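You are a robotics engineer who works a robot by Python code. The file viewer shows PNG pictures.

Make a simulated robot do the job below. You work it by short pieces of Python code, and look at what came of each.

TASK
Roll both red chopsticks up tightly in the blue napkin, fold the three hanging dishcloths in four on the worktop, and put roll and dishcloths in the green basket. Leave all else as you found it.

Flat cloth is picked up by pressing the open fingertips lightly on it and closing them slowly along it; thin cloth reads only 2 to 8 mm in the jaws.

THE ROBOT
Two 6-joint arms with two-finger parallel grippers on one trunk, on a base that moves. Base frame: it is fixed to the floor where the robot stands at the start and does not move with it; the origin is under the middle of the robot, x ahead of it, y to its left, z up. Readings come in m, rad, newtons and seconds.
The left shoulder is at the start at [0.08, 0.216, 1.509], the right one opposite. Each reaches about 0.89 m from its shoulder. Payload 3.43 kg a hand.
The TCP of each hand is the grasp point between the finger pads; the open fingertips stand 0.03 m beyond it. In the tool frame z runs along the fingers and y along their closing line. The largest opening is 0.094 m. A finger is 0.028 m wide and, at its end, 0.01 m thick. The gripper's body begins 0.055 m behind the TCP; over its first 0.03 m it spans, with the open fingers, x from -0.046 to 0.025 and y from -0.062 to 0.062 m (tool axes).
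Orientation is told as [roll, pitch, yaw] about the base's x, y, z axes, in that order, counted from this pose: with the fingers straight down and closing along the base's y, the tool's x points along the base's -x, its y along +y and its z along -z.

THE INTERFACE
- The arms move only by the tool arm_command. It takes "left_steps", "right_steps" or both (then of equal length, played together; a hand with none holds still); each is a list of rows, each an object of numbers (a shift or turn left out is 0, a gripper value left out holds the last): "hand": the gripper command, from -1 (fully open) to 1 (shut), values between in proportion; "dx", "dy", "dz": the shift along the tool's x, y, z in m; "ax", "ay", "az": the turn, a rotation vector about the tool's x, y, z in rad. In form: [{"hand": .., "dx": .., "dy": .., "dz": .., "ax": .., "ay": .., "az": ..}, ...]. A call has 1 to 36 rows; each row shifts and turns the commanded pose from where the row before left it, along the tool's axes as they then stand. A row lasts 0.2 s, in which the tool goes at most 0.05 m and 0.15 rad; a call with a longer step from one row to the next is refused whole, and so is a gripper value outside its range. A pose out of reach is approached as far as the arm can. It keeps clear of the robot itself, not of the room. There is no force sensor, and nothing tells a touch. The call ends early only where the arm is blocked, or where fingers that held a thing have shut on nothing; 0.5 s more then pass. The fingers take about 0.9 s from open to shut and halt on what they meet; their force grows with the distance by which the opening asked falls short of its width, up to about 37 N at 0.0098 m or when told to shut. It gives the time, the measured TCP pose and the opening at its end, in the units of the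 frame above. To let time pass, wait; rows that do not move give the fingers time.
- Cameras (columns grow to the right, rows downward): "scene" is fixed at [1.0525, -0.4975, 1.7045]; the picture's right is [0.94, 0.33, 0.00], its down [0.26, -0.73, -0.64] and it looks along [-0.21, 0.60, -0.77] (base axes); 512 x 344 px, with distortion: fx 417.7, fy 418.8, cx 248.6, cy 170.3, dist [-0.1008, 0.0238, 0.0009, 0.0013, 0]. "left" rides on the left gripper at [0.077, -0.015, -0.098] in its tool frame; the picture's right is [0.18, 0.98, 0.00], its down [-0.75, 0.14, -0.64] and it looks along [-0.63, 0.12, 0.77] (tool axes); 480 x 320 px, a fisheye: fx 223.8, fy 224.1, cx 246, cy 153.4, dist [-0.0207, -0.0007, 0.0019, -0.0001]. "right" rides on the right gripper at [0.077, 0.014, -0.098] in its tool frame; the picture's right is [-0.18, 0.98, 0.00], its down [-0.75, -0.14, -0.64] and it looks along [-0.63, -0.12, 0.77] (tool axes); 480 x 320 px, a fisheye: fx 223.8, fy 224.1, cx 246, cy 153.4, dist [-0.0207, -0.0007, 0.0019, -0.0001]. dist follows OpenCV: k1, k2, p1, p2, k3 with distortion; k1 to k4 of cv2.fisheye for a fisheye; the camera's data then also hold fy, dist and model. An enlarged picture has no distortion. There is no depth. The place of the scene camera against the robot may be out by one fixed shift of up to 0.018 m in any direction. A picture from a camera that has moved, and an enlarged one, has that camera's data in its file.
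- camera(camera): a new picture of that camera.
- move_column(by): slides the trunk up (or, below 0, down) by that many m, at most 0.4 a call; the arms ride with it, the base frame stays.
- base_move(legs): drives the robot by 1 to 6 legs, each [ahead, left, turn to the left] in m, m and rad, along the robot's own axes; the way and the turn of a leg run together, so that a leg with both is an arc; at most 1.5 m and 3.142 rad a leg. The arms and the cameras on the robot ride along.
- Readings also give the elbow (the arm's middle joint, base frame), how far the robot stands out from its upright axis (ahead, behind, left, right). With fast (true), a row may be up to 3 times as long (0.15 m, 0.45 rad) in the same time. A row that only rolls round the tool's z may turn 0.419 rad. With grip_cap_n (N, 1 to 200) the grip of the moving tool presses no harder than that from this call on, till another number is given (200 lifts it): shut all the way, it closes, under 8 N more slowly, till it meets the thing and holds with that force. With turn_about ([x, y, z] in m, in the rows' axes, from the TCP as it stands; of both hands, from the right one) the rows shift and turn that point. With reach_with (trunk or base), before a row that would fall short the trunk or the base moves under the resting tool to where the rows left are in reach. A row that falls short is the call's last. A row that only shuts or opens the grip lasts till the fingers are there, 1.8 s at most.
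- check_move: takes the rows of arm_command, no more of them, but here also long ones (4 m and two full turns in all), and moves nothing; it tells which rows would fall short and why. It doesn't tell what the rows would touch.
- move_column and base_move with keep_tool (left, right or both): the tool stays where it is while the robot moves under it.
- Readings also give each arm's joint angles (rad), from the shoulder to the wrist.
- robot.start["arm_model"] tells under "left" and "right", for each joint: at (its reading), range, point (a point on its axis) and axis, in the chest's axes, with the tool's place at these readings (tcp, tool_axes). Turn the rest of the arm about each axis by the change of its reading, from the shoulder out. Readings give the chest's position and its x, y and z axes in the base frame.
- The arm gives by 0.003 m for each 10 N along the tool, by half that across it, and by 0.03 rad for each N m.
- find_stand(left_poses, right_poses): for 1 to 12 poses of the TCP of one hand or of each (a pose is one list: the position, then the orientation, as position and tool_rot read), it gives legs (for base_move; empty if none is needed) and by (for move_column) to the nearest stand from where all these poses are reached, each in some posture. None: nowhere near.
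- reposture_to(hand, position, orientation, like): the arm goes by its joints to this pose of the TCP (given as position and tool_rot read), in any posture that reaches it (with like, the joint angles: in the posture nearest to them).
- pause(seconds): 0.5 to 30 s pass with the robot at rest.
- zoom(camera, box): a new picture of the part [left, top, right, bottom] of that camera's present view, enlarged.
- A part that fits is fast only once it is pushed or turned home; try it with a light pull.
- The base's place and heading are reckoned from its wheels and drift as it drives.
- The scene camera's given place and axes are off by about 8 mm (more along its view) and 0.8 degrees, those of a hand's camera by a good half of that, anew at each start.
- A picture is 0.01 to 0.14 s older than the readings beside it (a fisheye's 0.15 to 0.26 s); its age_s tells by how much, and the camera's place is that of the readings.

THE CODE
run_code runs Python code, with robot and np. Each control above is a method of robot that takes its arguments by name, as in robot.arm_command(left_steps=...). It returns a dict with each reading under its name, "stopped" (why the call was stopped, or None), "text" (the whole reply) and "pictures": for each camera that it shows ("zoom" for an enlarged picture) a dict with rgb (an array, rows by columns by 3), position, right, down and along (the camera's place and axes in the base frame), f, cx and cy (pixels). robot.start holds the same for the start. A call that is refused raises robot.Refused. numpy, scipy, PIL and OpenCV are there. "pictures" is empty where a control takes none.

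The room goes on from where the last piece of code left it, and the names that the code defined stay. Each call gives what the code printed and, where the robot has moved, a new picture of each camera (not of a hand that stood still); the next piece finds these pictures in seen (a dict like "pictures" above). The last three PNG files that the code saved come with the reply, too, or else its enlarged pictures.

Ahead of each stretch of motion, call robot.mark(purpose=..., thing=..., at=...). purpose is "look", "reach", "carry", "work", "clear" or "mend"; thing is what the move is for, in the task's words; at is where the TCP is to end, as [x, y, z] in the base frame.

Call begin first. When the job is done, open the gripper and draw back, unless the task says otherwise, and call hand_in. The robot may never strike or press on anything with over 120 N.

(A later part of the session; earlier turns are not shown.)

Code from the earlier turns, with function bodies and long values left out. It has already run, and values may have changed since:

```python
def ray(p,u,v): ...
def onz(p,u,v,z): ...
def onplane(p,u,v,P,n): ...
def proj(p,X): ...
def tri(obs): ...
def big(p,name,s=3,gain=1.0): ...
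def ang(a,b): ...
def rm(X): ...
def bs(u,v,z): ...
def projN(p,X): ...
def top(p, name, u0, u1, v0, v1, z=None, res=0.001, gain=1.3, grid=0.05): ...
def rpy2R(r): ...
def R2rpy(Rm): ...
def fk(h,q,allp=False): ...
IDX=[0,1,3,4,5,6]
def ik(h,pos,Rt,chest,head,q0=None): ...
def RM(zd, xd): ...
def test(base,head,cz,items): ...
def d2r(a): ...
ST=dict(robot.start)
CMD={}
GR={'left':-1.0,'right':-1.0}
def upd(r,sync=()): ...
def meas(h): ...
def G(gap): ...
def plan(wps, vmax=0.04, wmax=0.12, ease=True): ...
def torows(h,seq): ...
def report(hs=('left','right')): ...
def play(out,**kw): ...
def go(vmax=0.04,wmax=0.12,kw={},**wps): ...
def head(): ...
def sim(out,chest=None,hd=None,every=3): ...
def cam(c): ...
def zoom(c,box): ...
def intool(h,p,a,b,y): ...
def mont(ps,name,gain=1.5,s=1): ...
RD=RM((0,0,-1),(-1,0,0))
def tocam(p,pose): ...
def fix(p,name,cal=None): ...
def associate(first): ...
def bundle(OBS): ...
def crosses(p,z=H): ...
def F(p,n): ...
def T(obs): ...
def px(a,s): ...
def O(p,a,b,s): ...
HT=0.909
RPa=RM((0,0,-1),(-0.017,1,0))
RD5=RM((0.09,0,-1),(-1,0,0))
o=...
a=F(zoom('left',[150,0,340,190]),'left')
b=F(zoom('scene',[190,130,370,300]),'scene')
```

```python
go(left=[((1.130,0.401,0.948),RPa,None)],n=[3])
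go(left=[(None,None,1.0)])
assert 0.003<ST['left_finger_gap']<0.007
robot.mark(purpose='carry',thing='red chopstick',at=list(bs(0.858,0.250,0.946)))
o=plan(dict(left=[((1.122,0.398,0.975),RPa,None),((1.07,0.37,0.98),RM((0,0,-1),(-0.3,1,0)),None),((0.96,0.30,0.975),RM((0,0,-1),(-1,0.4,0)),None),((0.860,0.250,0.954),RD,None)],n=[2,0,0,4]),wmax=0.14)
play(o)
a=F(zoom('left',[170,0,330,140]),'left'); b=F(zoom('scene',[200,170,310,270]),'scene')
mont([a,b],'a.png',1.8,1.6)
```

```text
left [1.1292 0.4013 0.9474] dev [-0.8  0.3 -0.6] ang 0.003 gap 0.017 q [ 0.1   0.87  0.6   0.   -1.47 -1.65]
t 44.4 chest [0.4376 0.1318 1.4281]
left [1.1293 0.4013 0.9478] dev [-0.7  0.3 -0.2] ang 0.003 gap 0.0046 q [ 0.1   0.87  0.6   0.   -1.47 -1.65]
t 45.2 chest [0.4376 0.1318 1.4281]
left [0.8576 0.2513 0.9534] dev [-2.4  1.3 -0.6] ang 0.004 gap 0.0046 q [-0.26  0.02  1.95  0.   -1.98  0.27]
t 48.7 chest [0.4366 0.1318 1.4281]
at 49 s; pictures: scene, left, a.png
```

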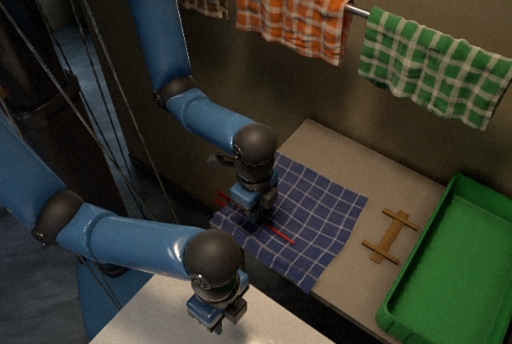

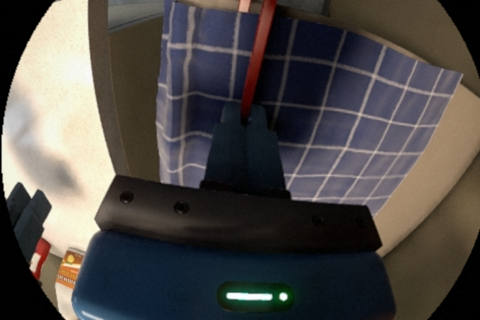

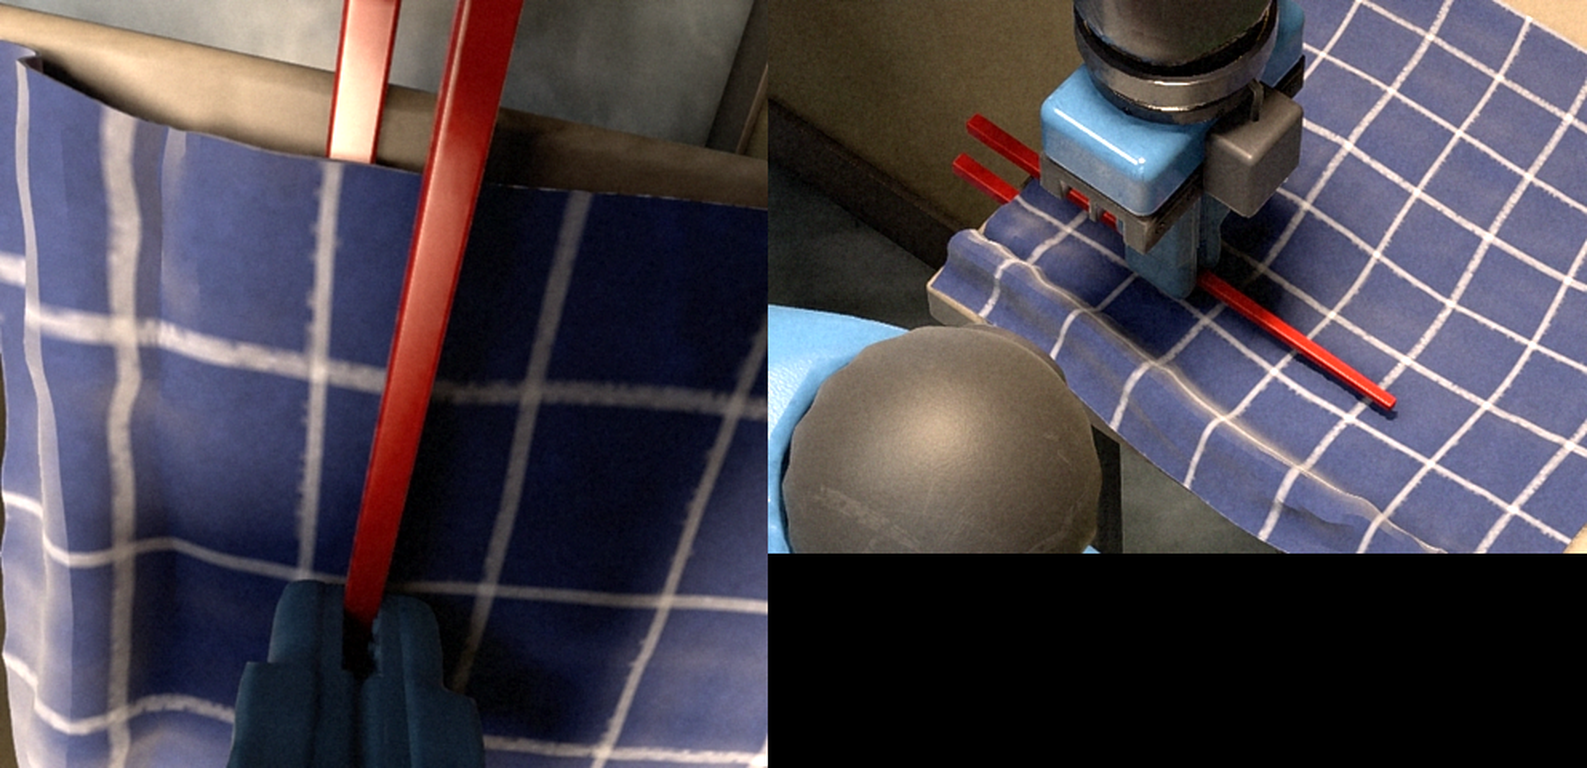

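```python
print('A',[rm(onz(a,px(x,1.6),px(y,1.6),0.915)) for x,y in [(347,0),(396,0),(331,155),(373,160)]])
print('B',[rm(onz(a,px(x,1.6),px(y,1.6),0.928)) for x,y in [(466,0),(518,0),(352,590),(385,590)]])
print('ends',rm(onz(b,px(958-768,1.6),px(158,1.6),0.915)),rm(onz(b,px(972-768,1.6),px(118,1.6),0.9285)),rm(onz(b,px(1393-768,1.6),px(400,1.6),0.927)))
go(left=[((0.859,0.250,0.9465),RD,None)],n=[2])
robot.mark(purpose='clear',thing='red chopstick',at=list(bs(0.875,0.25,0.98)))
go(left=[((0.859,0.250,0.948),RD,G(0.018)),((0.859,0.250,0.9485),RD,None),((0.859,0.250,0.949),RD,None),((0.862,0.250,0.965),RD5,None),((0.90,0.36,1.0),RM((0.15,0,-1),(-1,0,0)),None)],n=[1,2,2,2,0])
b=F(zoom('scene',[200,170,310,270]),'scene'); a=F(zoom('left',[40,0,260,190]),'left')
mont([a,b],'a.png',1.8,1.6)
top(b,'b.png',0.72,1.0,0.18,0.32,z=0.918,res=0.00033,grid=0.02);
```

```text
A [array([0.7714, 0.2364, 0.915 ]), array([0.7703, 0.2423, 0.915 ]), array([0.7868, 0.2369, 0.915 ]), array([0.7863, 0.2425, 0.915 ])]
B [array([0.7698, 0.2496, 0.928 ]), array([0.7688, 0.2553, 0.928 ]), array([0.8424, 0.2496, 0.928 ]), array([0.8414, 0.2549, 0.928 ])]
ends [0.7546 0.2426 0.915 ] [0.753  0.2545 0.9285] [0.9609 0.253  0.927 ]
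left [0.8575 0.2513 0.9468] dev [-1.5  1.3  0.3] ang 0.004 gap 0.0046 q [-0.26  0.02  1.94  0.   -1.96  0.27]
t 49.5 chest [0.4372 0.1318 1.4282]
left [0.8984 0.3616 0.9997] dev [-1.6  1.6 -0.3] ang 0.006 gap 0.0176 q [ 0.05  0.06  2.06  0.01 -1.97 -0.04]
t 52.3 chest [0.4373 0.1318 1.4281]
at 52 s; pictures: scene, left, a.png, b.png
```

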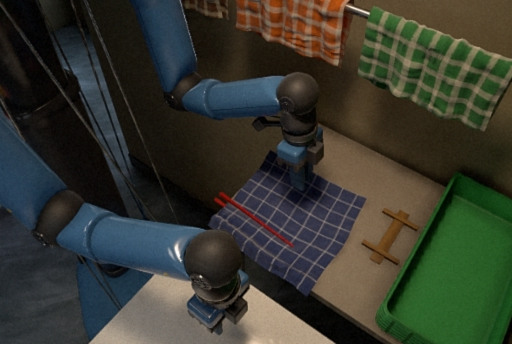

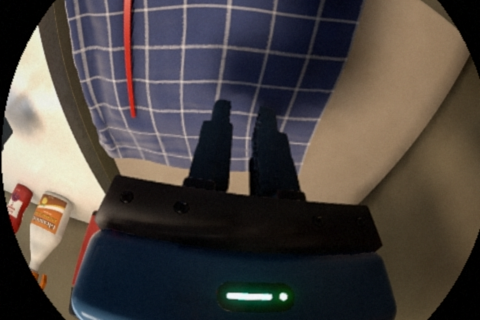

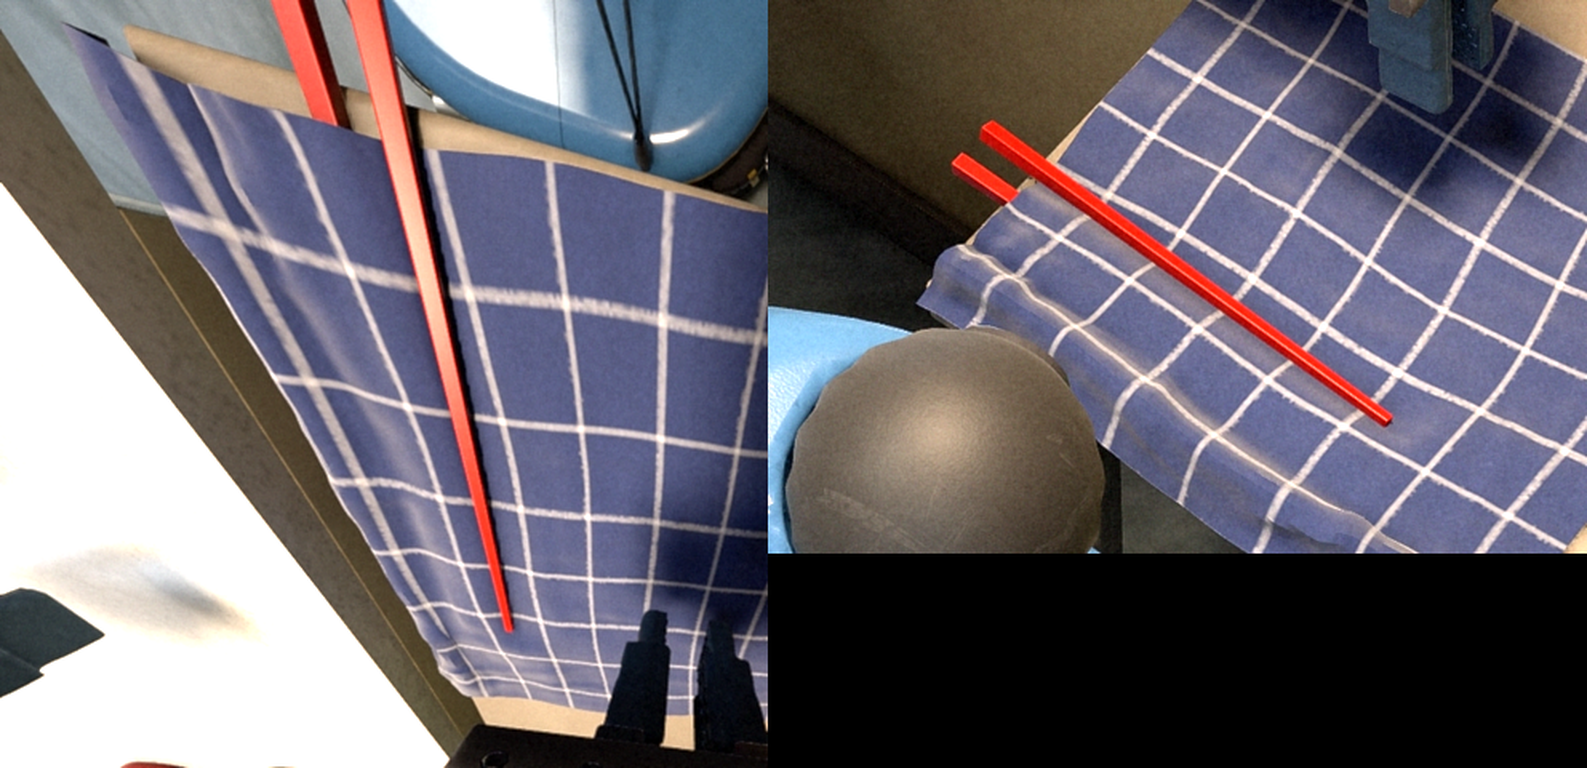

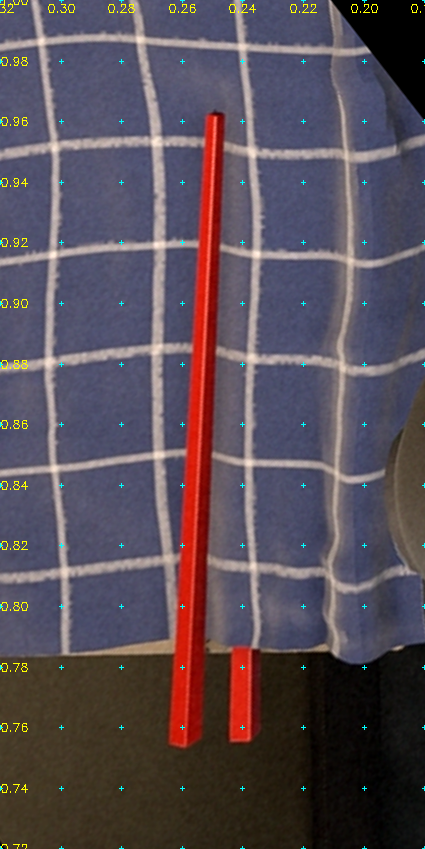

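```python
def RT(deg): # fingers along +u; deg = winding angle, 0: jaws close vertically, camera on the +v side
    a=np.radians(deg); return RM((1,0,0),(0,np.cos(a),-np.sin(a)))
for bu,cz in ((0.16,1.428),(0.16,1.38),(0.16,1.33),(0.2,1.38),(0.2,1.33),(0.2,1.30),(0.24,1.35)):
    ch=bs(bu,0.132,cz); s=''
    for v in (0.25,0.32,0.40):
        q,e,P=ik('right',bs(0.747,v,0.915),RT(180),ch,head(),[-1,0.3,0,1.2,-1.2,-1,0]); s+=' | %.3f %s'%(e,q[IDX].round(2))
    q,e,P=ik('left',*CMD['left'],ch,head(),ST['left_joint angles'])
    print(bu,cz,s,'L',round(e,3),rm(P[3]).round(2))
```

```text
0.16 1.428  | 0.000 [-0.84  0.6   0.27 -2.1  -1.03  0.85] | 0.027 [-0.92  0.68  0.22 -2.01 -0.98  0.78] | 0.063 [-0.98  0.75  0.22 -1.91 -0.89  0.68] L 0.0 [0.55 0.35 1.24]
0.16 1.38  | 0.000 [-0.84  0.37  0.87 -1.86 -0.88  0.44] | 0.002 [-0.93  0.73  0.22 -1.99 -1.05  0.74] | 0.040 [-1.    0.79  0.22 -1.89 -0.96  0.63] L 0.0 [0.55 0.35 1.19]
0.16 1.33  | 0.000 [-0.84  0.3   1.14 -1.69 -0.84  0.18] | 0.000 [-0.93  0.51  0.81 -1.76 -0.95  0.32] | 0.017 [-1.01  0.84  0.22 -1.87 -1.03  0.58] L 0.0 [0.56 0.35 1.15]
0.2 1.38  | 0.000 [-0.91  0.27  1.01 -1.79 -0.93  0.36] | 0.000 [-1.    0.52  0.62 -1.84 -1.05  0.51] | 0.027 [-1.07  0.77  0.22 -1.86 -1.06  0.64] L 0.0 [0.56 0.35 1.14]
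0.2 1.33  | 0.000 [-0.91  0.22  1.25 -1.65 -0.91  0.13] | 0.000 [-1.    0.41  0.97 -1.7  -1.    0.23] | 0.005 [-1.08  0.82  0.22 -1.84 -1.13  0.59] L 0.0 [0.57 0.35 1.1 ]
0.2 1.3  | 0.000 [-0.91  0.2   1.37 -1.57 -0.9   0.  ] | 0.000 [-1.    0.38  1.11 -1.62 -0.99  0.1 ] | 0.000 [-1.08  0.69  0.58 -1.73 -1.1   0.34] L 0.0 [0.57 0.35 1.08]
0.24 1.35  | 0.000 [-0.99  0.16  1.27 -1.67 -0.99  0.18] | 0.000 [-1.07  0.36  0.98 -1.7  -1.08  0.26] | 0.003 [-1.14  0.79  0.22 -1.81 -1.2   0.61] L 0.0 [0.57 0.35 1.09]
at 52 s; pictures: none, as the robot has not moved
```

```python
LA=cam('left'); 
robot.mark(purpose='reach',thing='red chopsticks',at=list(bs(0.70,0.25,0.915)))
r=upd(robot.base_move(legs=[[-0.24,0,0]],keep_tool='left'),('left','right')); print(r['stopped']); report()
r=upd(robot.move_column(by=-0.095,keep_tool='left'),('left','right')); print(r['stopped']); report()
LB=cam('left')
mont([top(F(p,'left'),None,0.76,1.1,0.16,0.5,z=0.9115,res=0.0005) for p in (LA,LB)],'a.png',1,1)
o=plan(dict(right=[((0.69,0.14,0.90),RM((0.75,-0.1,-0.65),(-0.65,0,-0.75)),None),((0.70,0.25,0.914),RT(90),G(0.044))])); sim(o,every=2)
```

```text
None
left [0.9017 0.3602 0.9997] dev [0. 0. 0.] ang 0.000 gap 0.0176 q [ 0.03  0.73  1.01  0.   -1.59 -0.03]
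right [0.7201 0.0325 0.9887] dev [0. 0. 0.] ang 0.000 gap 0.03 q [-0.26  0.33  1.66 -0.   -1.99  0.26]
t 57.7 chest [0.1989 0.1364 1.4281]
None
left [0.9025 0.3603 0.9999] dev [0. 0. 0.] ang 0.000 gap 0.0176 q [ 0.03  0.79  1.2   0.   -1.84 -0.02]
right [0.7206 0.0323 0.8936] dev [0. 0. 0.] ang 0.000 gap 0.03 q [-0.26  0.33  1.66 -0.   -1.99  0.26]
t 59.6 chest [0.1999 0.1365 1.3327]
right 1 [0.713 0.059 0.895] err 0.000 [-0.37  0.23  1.8  -0.1  -1.83  0.33] el [ 0.39 -0.04  0.99] wr [0.67 0.06 1.1 ]
right 3 [0.705 0.086 0.897] err 0.000 [-0.49  0.13  1.89 -0.24 -1.65  0.44] el [ 0.35 -0.04  0.98] wr [0.62 0.1  1.08]
right 5 [0.698 0.113 0.898] err 0.000 [-0.63  0.06  1.91 -0.42 -1.47  0.58] el [ 0.32 -0.05  0.97] wr [0.58 0.13 1.06]
right 7 [0.69 0.14 0.9 ] err 0.000 [-0.76  0.01  1.87 -0.65 -1.31  0.78] el [ 0.31 -0.05  0.97] wr [0.54 0.16 1.03]
right 9 [0.693 0.171 0.904] err 0.000 [-0.86  0.01  1.78 -0.87 -1.15  0.97] el [ 0.3  -0.05  0.97] wr [0.51 0.19 1.  ]
right 11 [0.696 0.203 0.908] err 0.000 [-0.93  0.03  1.65 -1.14 -1.04  1.22] el [ 0.31 -0.04  0.97] wr [0.5  0.21 0.97]
right 13 [0.699 0.234 0.912] err 0.000 [-0.98  0.09  1.47 -1.46 -0.98  1.52] el [ 0.31 -0.02  0.98] wr [0.49 0.24 0.93]
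right 14 [0.7   0.25  0.914] err 0.000 [-1.    0.13  1.36 -1.63 -0.99  1.67] el [ 0.32 -0.01  0.98] wr [0.49 0.25 0.91]
at 60 s; pictures: scene, right, left, a.png
```

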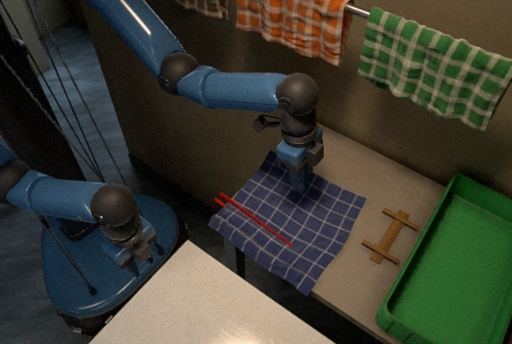

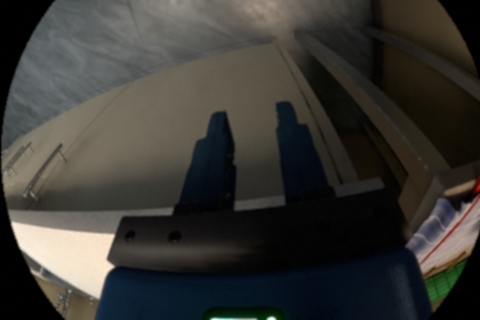

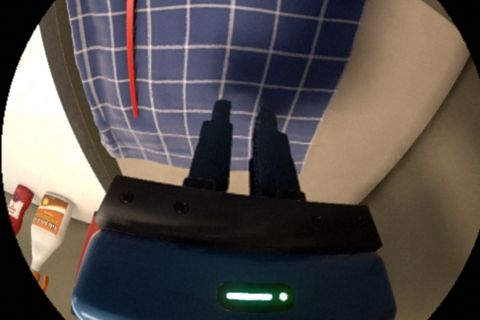

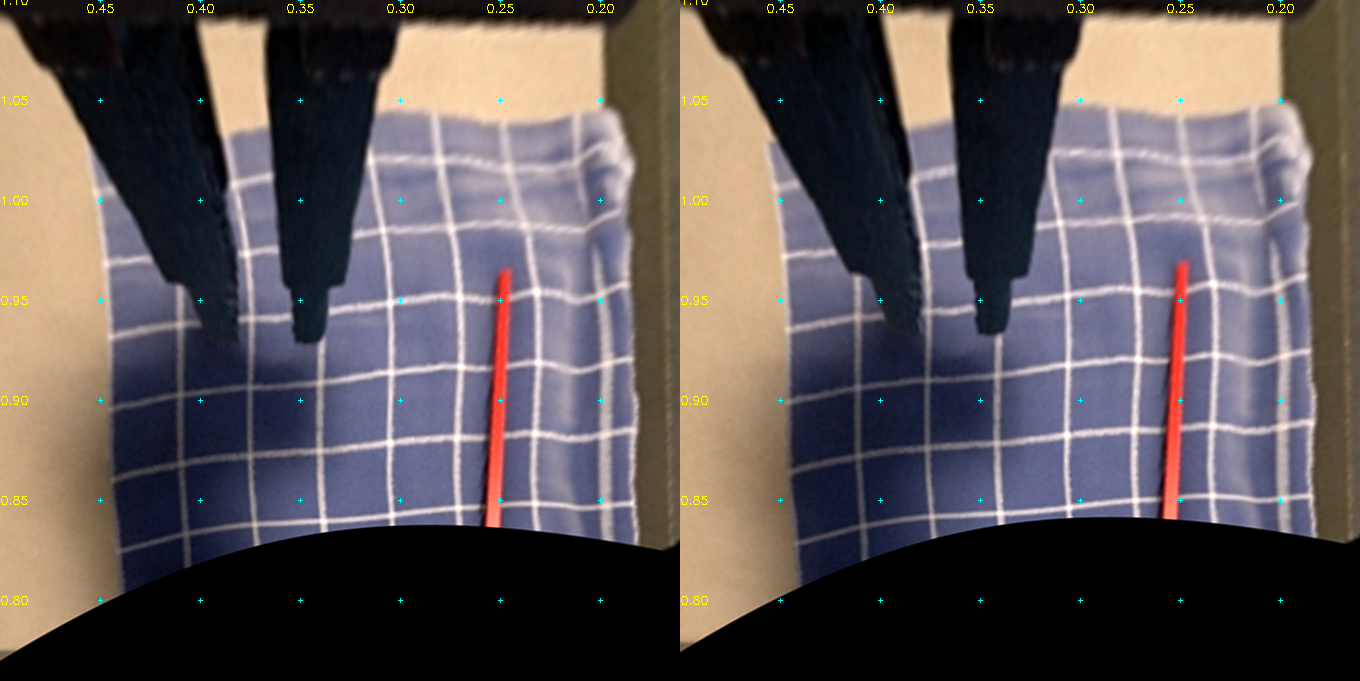

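```python
o=plan(dict(right=[((0.69,0.14,0.90),RM((0.75,-0.1,-0.65),(-0.65,0,-0.75)),None),((0.712,0.251,0.914),RT(90),G(0.044))]),wmax=0.14)
play(o)
a=F(zoom('right',[170,20,330,180]),'right'); b=F(zoom('scene',[180,170,266,250]),'scene')
mont([a,b],'a.png',1.8,1.6)
```

```text
right [0.7123 0.2513 0.9138] dev [ 0.3  0.3 -0.2] ang 0.004 gap 0.0449 q [-0.98  0.15  1.33 -1.64 -0.96  1.68]
t 62.9 chest [0.1995 0.1361 1.3331]
at 63 s; pictures: scene, right, a.png
```

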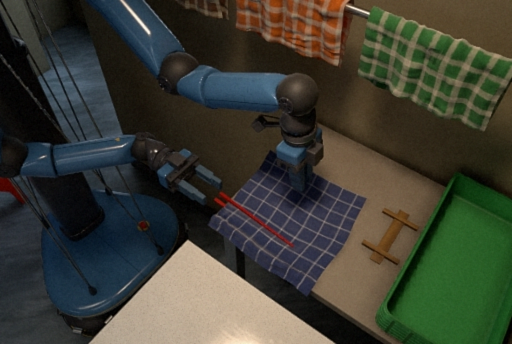

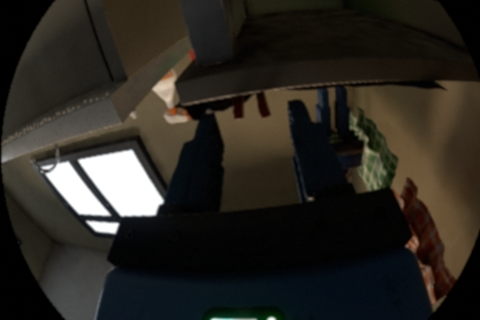

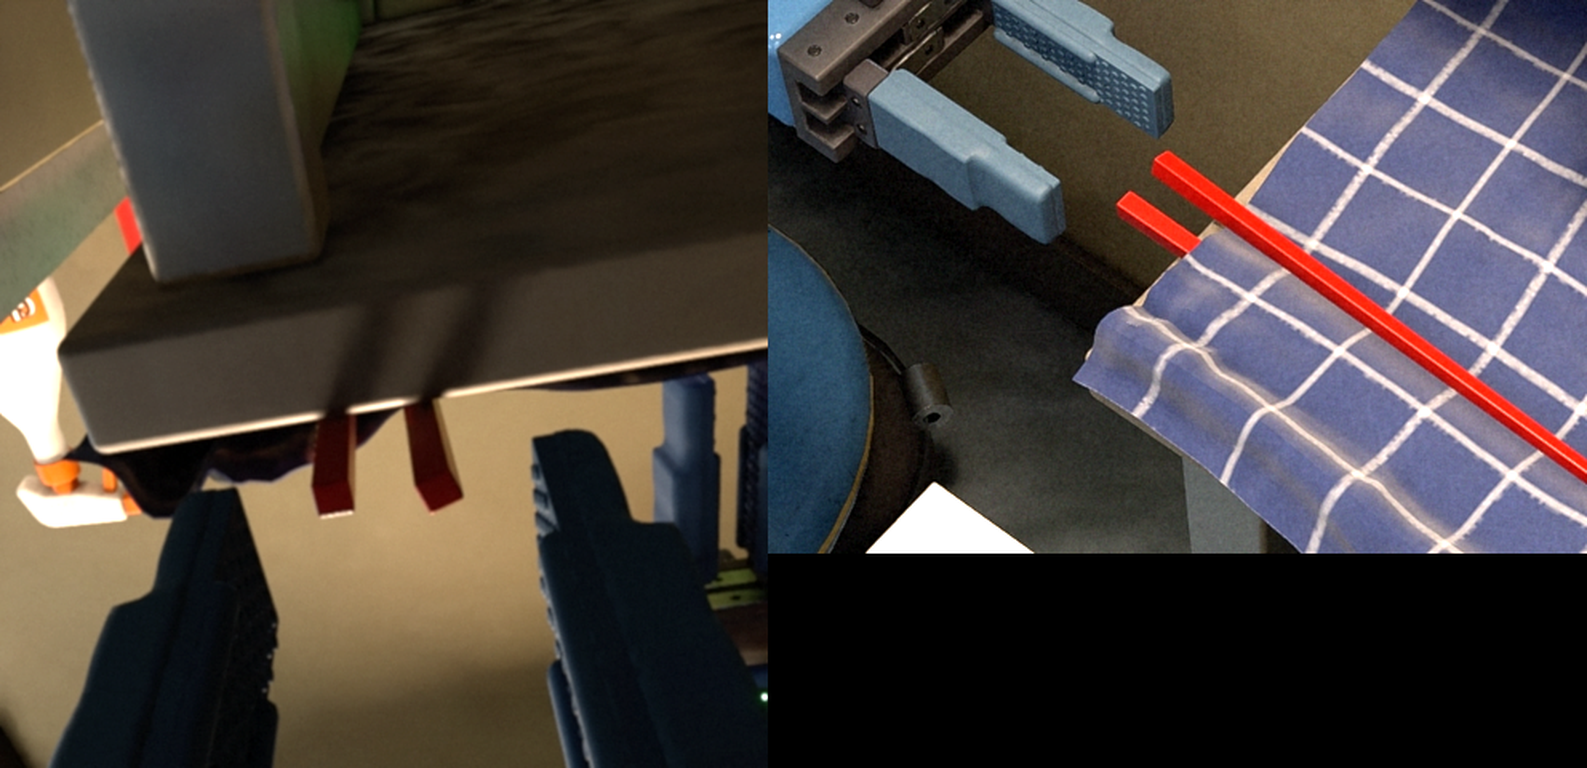

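```python
pt,Rt=meas('right'); g=ST['right_finger_gap']
for sx,sy in ((1,1),(-1,1),(1,-1),(-1,-1)):
    X=pt+Rt@np.array([sx*0.0135,sy*g/2,0.03]); print(sx,sy,rm(X),proj(b,X)*1.6+[768,0],proj(a,X)*1.6)
def shifted(p,d): q=dict(p); q['position']=np.array(p['position'])+bs(*d); return q
b2=shifted(b,(0.003,0.0,0))
print('A',T([O(a,335,500,1.6),O(b2,1122-768,204,1.6)]),'B',T([O(a,440,494,1.6),O(b2,1159-768,164,1.6)]))
print('edge',[rm(onz(a,px(x,1.6),px(y,1.6),HT-0.001)) for x,y in [(100,452),(380,407),(760,345)]])
```

```text
1 1 [0.7423 0.2737 0.9002] [1159.988   144.2694] [528.9128 443.2134]
-1 1 [0.7423 0.2738 0.9272] [1155.4823   95.9351] [538.9139 587.27  ]
1 -1 [0.7423 0.2288 0.9004] [1071.8417  230.824 ] [241.2947 490.058 ]
-1 -1 [0.7423 0.2289 0.9274] [1065.2409  183.2821] [282.0602 624.1015]
A (array([0.7577, 0.2409, 0.9132]), [0.0001, 0.0001]) B (array([0.758 , 0.2594, 0.9154]), [0.0001, 0.0001])
edge [array([0.7831, 0.1924, 0.908 ]), array([0.7821, 0.25  , 0.908 ]), array([0.7813, 0.3211, 0.908 ])]
at 63 s; pictures: none, as the robot has not moved
```

```python
robot.mark(purpose='reach',thing='red chopsticks',at=list(bs(0.748,0.25,0.9145)))
go(right=[((0.748,0.250,0.9142),RT(90),G(0.036))],n=[3])
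go(right=[(None,None,G(0.019))])
a1=F(zoom('right',[190,50,310,170]),'right')
go(right=[((0.748,0.250,0.9143),RT(90),G(0.034)),((0.748,0.250,0.9144),RT(90),None),((0.748,0.250,0.9145),RT(90),None),((0.748,0.250,0.9148),RT(15),None)],n=[1,1,1,0],wmax=0.3)
a=F(zoom('right',[190,50,310,170]),'right'); b=F(zoom('scene',[180,170,266,250]),'scene')
mont([a1,a,b],'a.png',1.8,1.1)
```

```text
right [0.7488 0.2504 0.9145] dev [0.8 0.4 0.3] ang 0.004 gap 0.0359 q [-0.9   0.22  1.24 -1.66 -0.9   1.71]
t 64.0 chest [0.1997 0.1365 1.3331]
right [0.7482 0.2497 0.9142] dev [ 0.2 -0.3  0. ] ang 0.004 gap 0.0189 q [-0.9   0.21  1.25 -1.66 -0.9   1.71]
t 64.5 chest [0.1997 0.1364 1.3331]
right [0.7478 0.2499 0.9156] dev [-0.2 -0.1  0.8] ang 0.007 gap 0.034 q [-0.91  0.21  1.26 -1.65 -0.9   3.  ]
t 67.0 chest [0.1996 0.1365 1.3331]
at 67 s; pictures: scene, right, a.png
```

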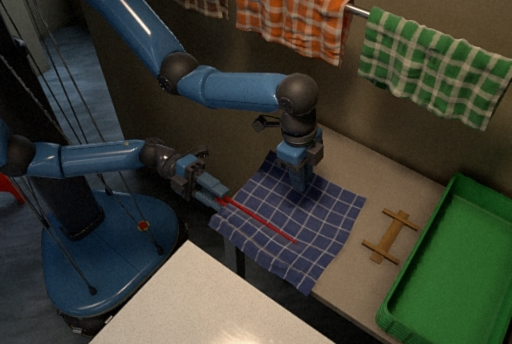

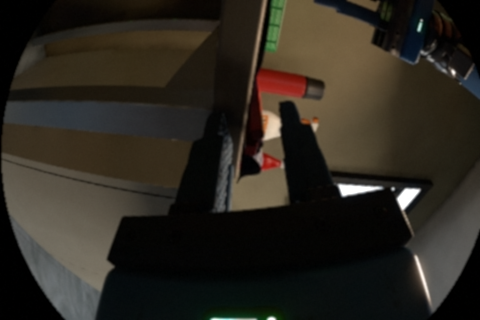

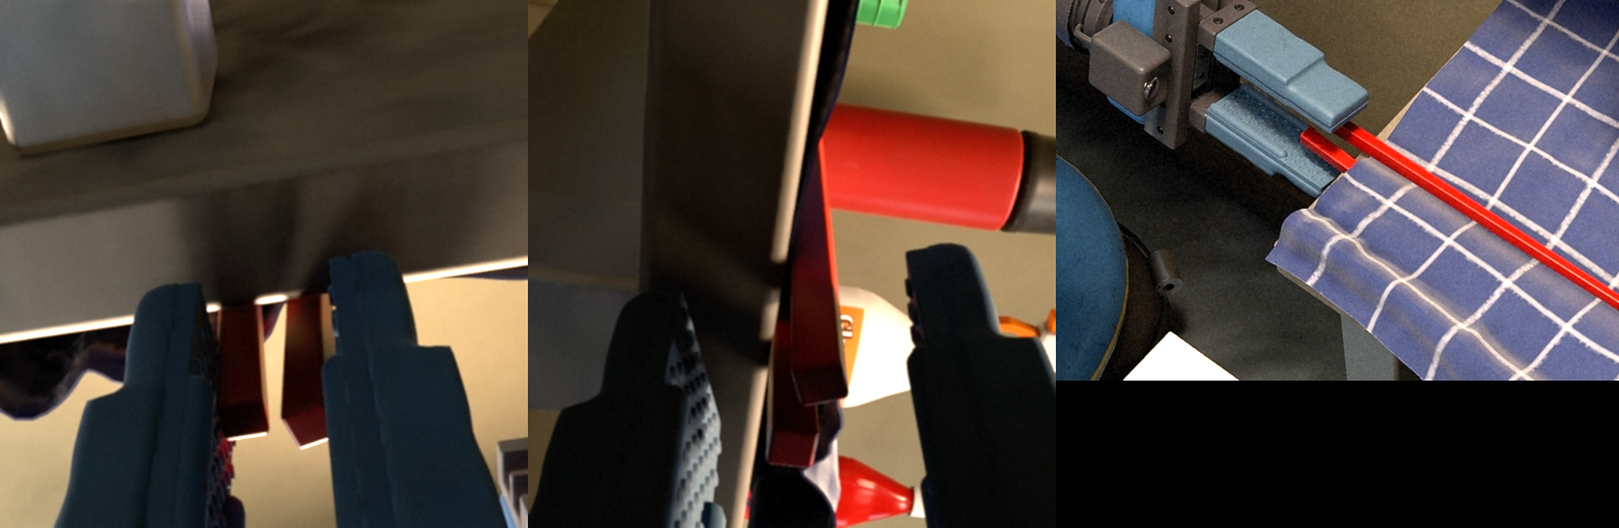

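```python
go(right=[((0.748,0.250,0.9158),RT(16),G(0.013)),(None,None,None),(None,None,1.0)],n=[3,1,1])
a=F(zoom('right',[190,50,310,170]),'right'); b=F(zoom('scene',[190,170,340,300]),'scene')
mont([a,b],'a.png',1.8,1.5)
```

```text
right [0.7483 0.2504 0.9165] dev [0.3 0.4 0.7] ang 0.005 gap 0.0063 q [-0.91  0.22  1.24 -1.66 -0.9   3.01]
t 68.3 chest [0.199  0.1363 1.3332]
at 68 s; pictures: scene, right, a.png
```

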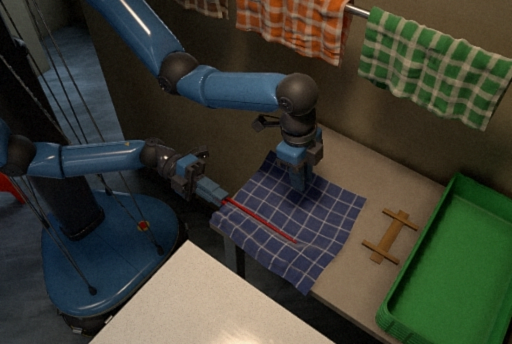

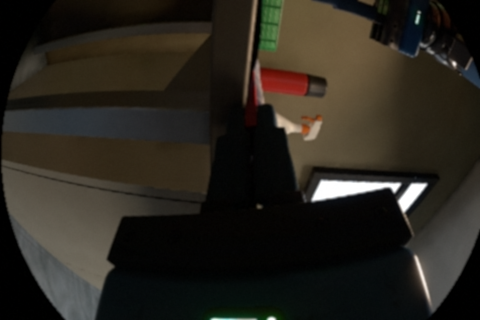

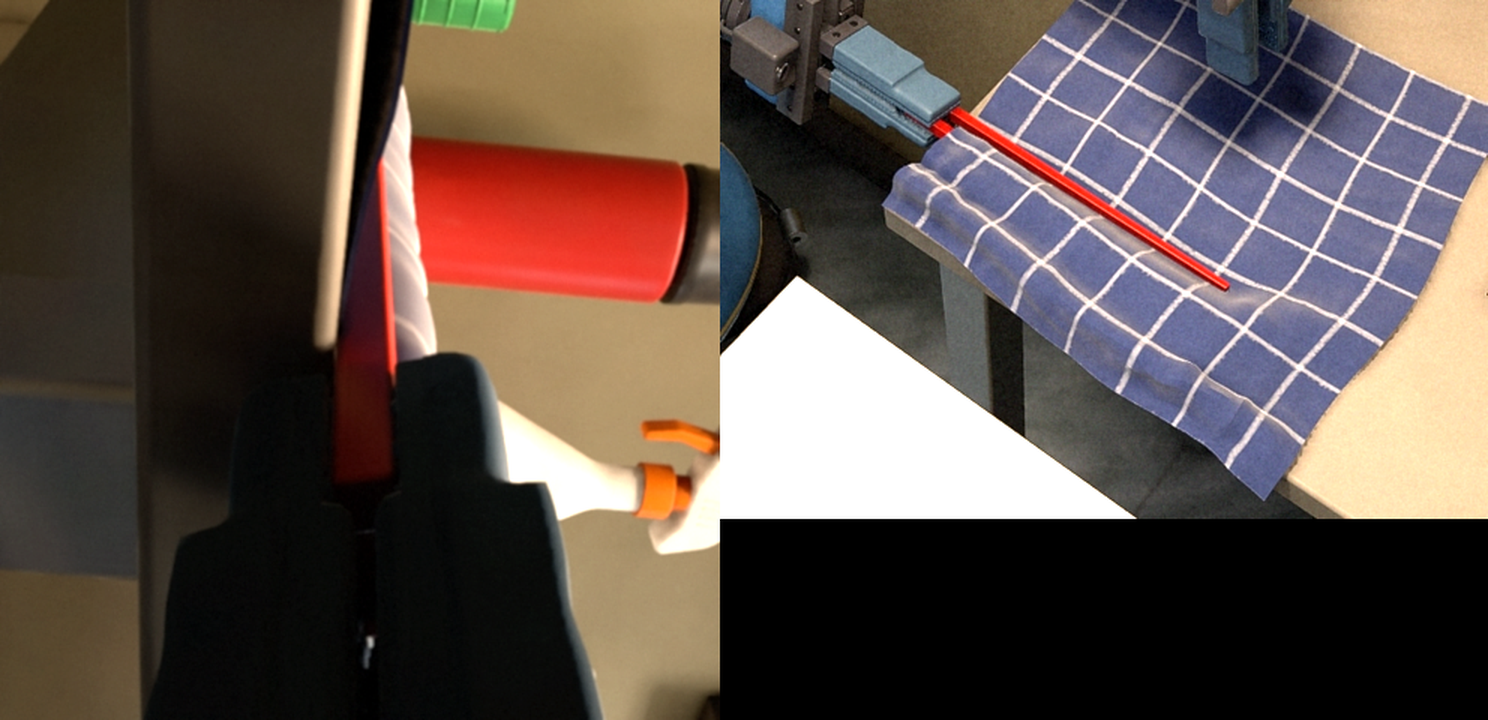

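```python
def twirl(keys,u=0.748,step=10):
    # keys: (deg,v,z)
    k=np.array(keys,float); n=int(np.ceil(abs(k[-1,0]-k[0,0])/step)); seq=[]
    for d in np.linspace(k[0,0],k[-1,0],n+1)[1:]:
        seq.append((bs(u,np.interp(d,k[:,0],k[:,1]),np.interp(d,k[:,0],k[:,2])),RT(d),GR['right']))
    return play(dict(right=seq))
robot.mark(purpose='work',thing='chopsticks and blue napkin',at=list(bs(0.748,0.30,0.922)))
twirl([(16,0.25,0.9158),(60,0.254,0.923),(100,0.261,0.9245),(190,0.277,0.923)],step=8)
b=F(zoom('scene',[190,160,350,300]),'scene'); a=F(zoom('left',[40,0,260,190]),'left')
mont([a,b],'a.png',1.6,1.6)
```

```text
right [0.7479 0.2777 0.9227] dev [-0.1  0.7 -0.3] ang 0.004 gap 0.0063 q [-0.94  0.28  1.19 -1.65 -0.93 -0.04]
t 73.3 chest [0.1997 0.1365 1.3331]
at 73 s; pictures: scene, right, a.png
```

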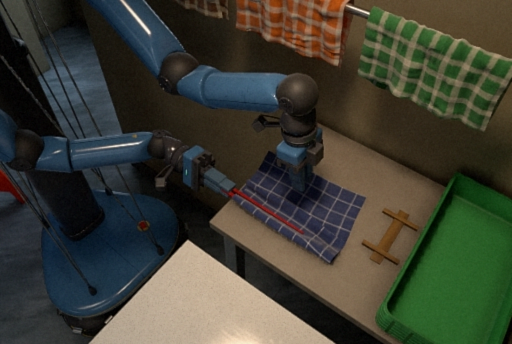

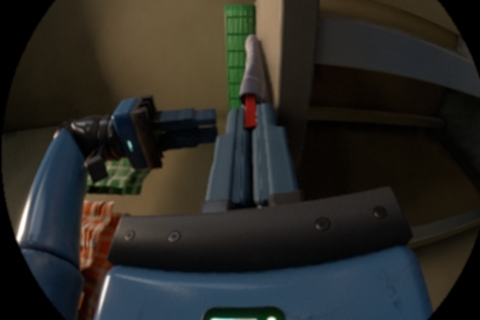

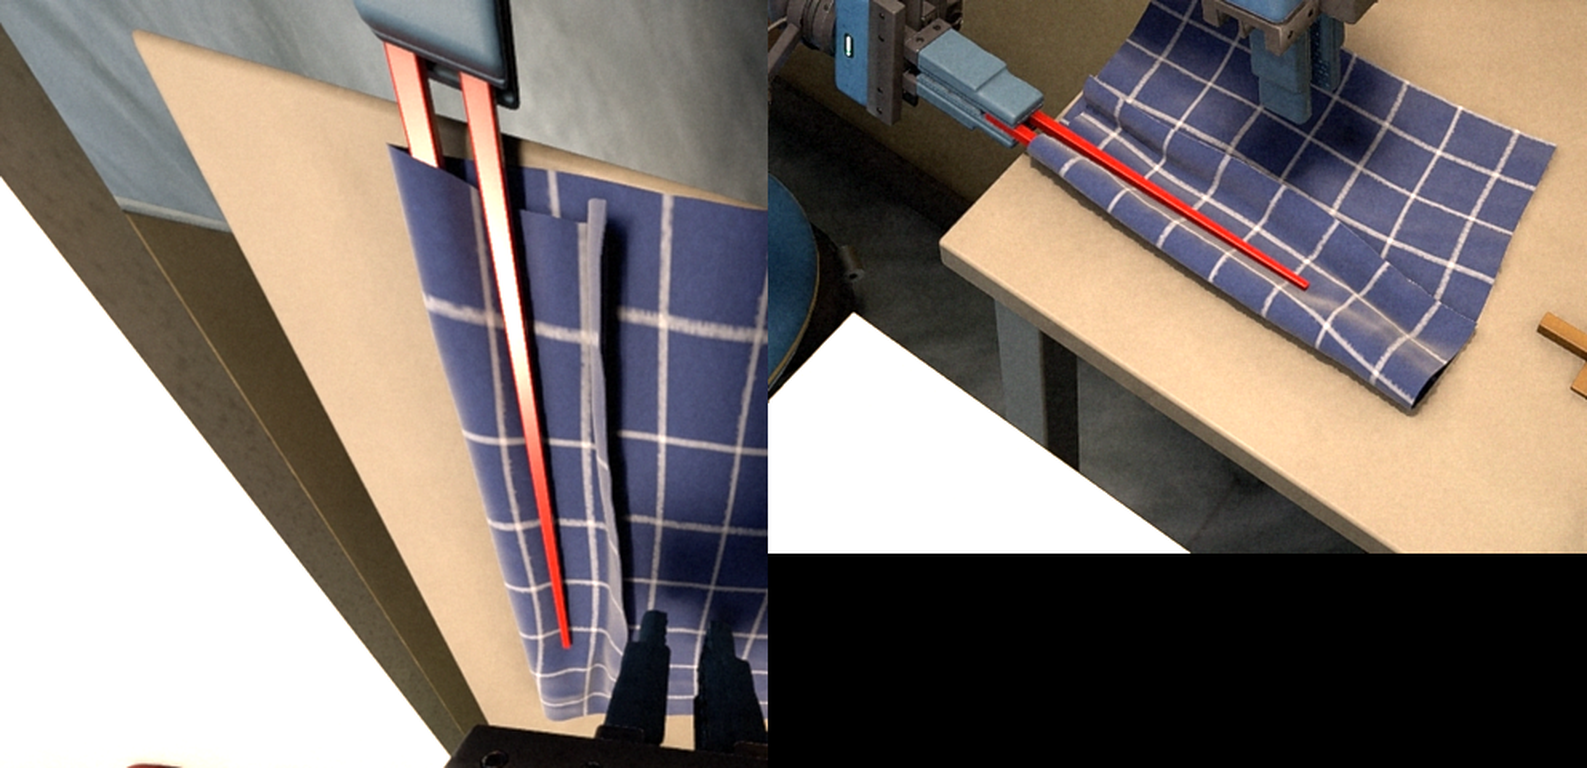

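```python
twirl([(190,0.277,0.923),(270,0.287,0.928),(320,0.293,0.926),(358,0.297,0.921)],step=8)
b=F(zoom('scene',[200,150,360,290]),'scene'); a=F(zoom('left',[60,0,280,190]),'left')
mont([a,b],'a.png',1.6,1.6)
c=F(zoom('right',[190,20,330,160]),'right'); mont([c],'b.png',2,1.4)
```

```text
right [0.7481 0.2973 0.921 ] dev [0.1 0.3 0. ] ang 0.004 gap 0.0063 q [-0.97  0.33  1.1  -1.68 -0.96 -2.93]
t 78.1 chest [0.1997 0.1365 1.3331]
at 78 s; pictures: scene, right, a.png, b.png
```

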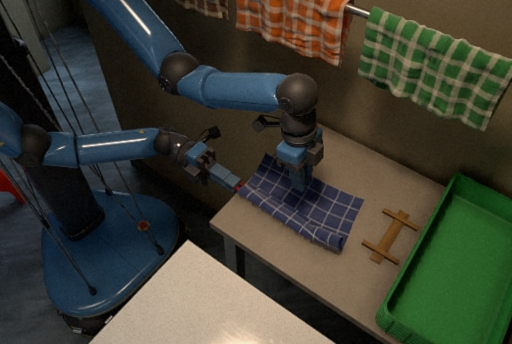

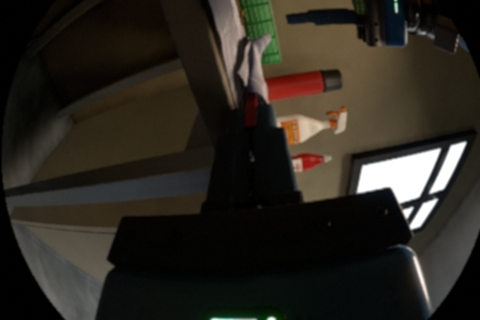

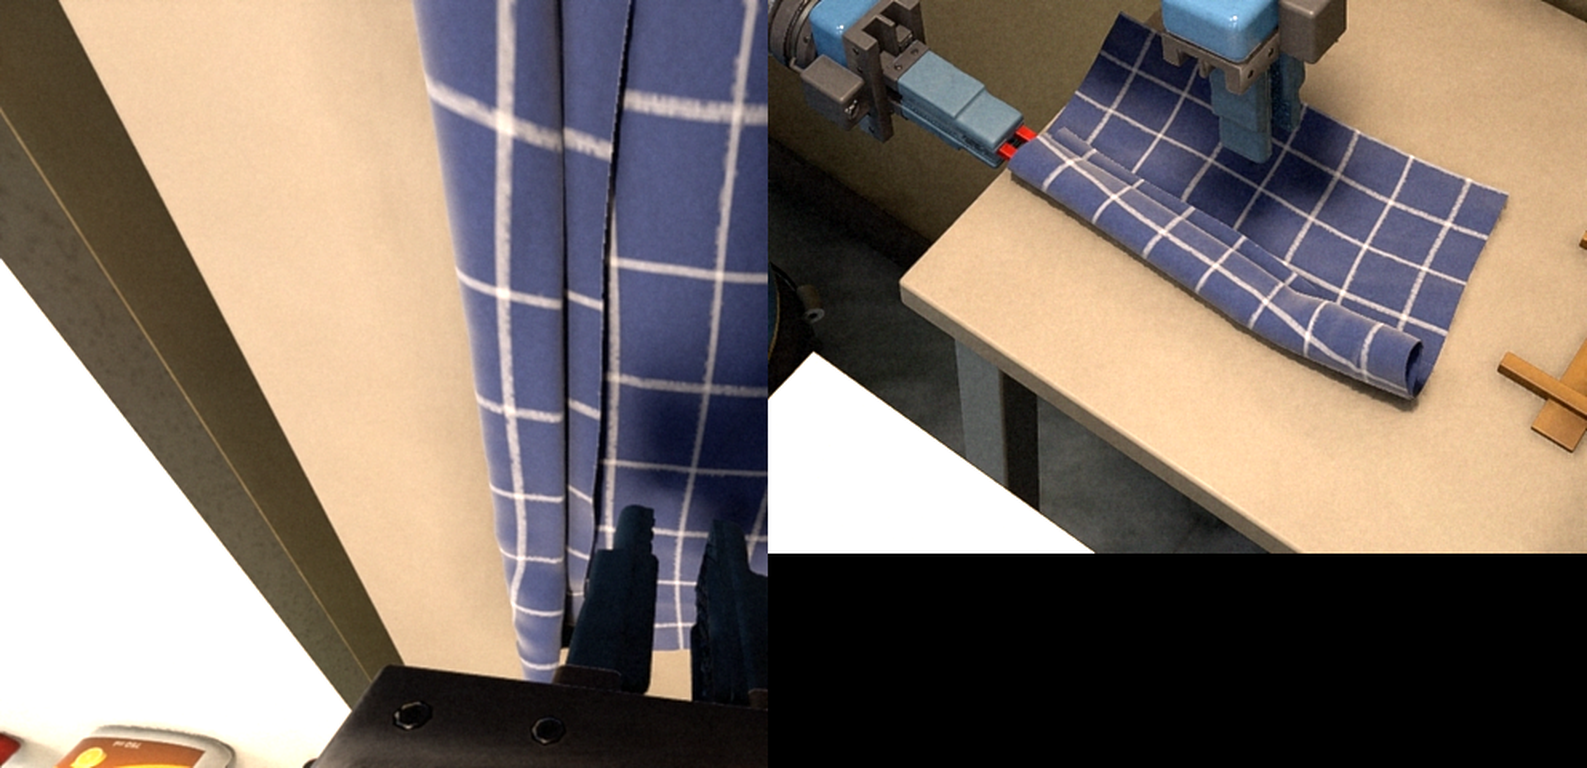

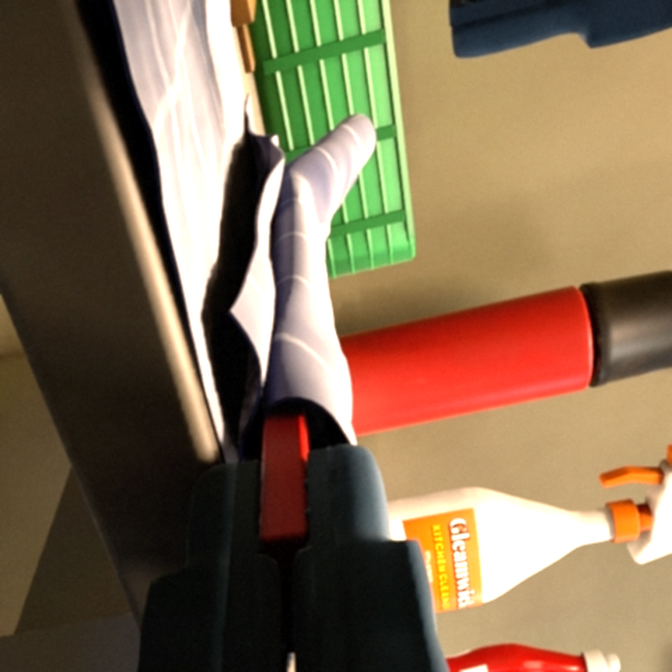

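```python
go(right=[((0.748,0.297,0.9185),RT(360),None),(None,None,G(0.016))],n=[2,1])
b=F(zoom('scene',[200,150,360,290]),'scene'); c=F(zoom('right',[190,20,330,160]),'right'); mont([c,b],'b.png',1.8,1.5)
```

```text
right [0.7487 0.2976 0.9184] dev [ 0.7  0.6 -0.1] ang 0.003 gap 0.0162 q [-0.97  0.34  1.09 -1.67 -0.96 -2.96]
t 79.2 chest [0.1997 0.1365 1.3331]
at 80 s; pictures: scene, right, b.png
```

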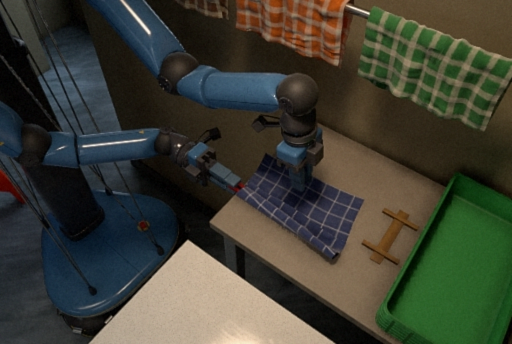

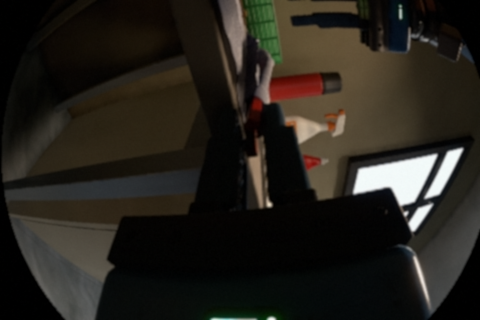

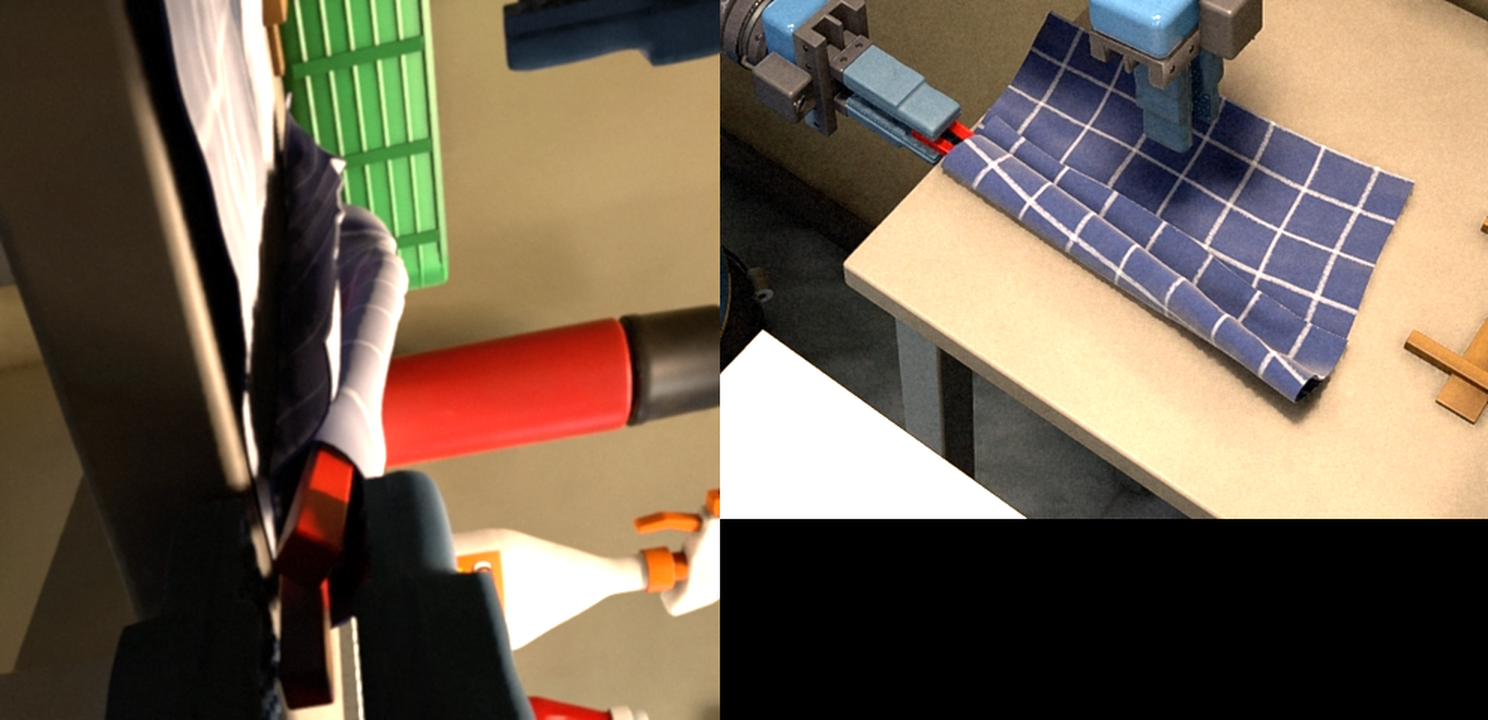

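```python
go(right=[(None,None,1.0)])
b=F(zoom('scene',[200,150,360,290]),'scene'); c=F(zoom('right',[190,20,330,160]),'right'); mont([c,b],'b.png',1.8,1.5)
RL=RM((0.15,0,-1),(-1,0,0))
robot.mark(purpose='reach',thing='napkin roll',at=list(bs(0.94,0.30,0.952)))
go(left=[((0.935,0.300,0.99),RL,G(0.008))],n=[4])
a=F(zoom('left',[150,0,340,190]),'left'); mont([a],'a.png',1.6,1.6)
```

```text
right [0.7485 0.2975 0.9187] dev [0.5 0.5 0.2] ang 0.002 gap 0.0082 q [-0.97  0.33  1.09 -1.68 -0.96 -2.96]
t 80.3 chest [0.1997 0.1366 1.3331]
left [0.9347 0.2996 0.9892] dev [-0.3 -0.4 -0.8] ang 0.002 gap 0.008 q [-0.07  0.91  0.94 -0.01 -1.7   0.08]
t 82.1 chest [0.1997 0.1363 1.3331]
at 82 s; pictures: scene, right, left, b.png, a.png
```

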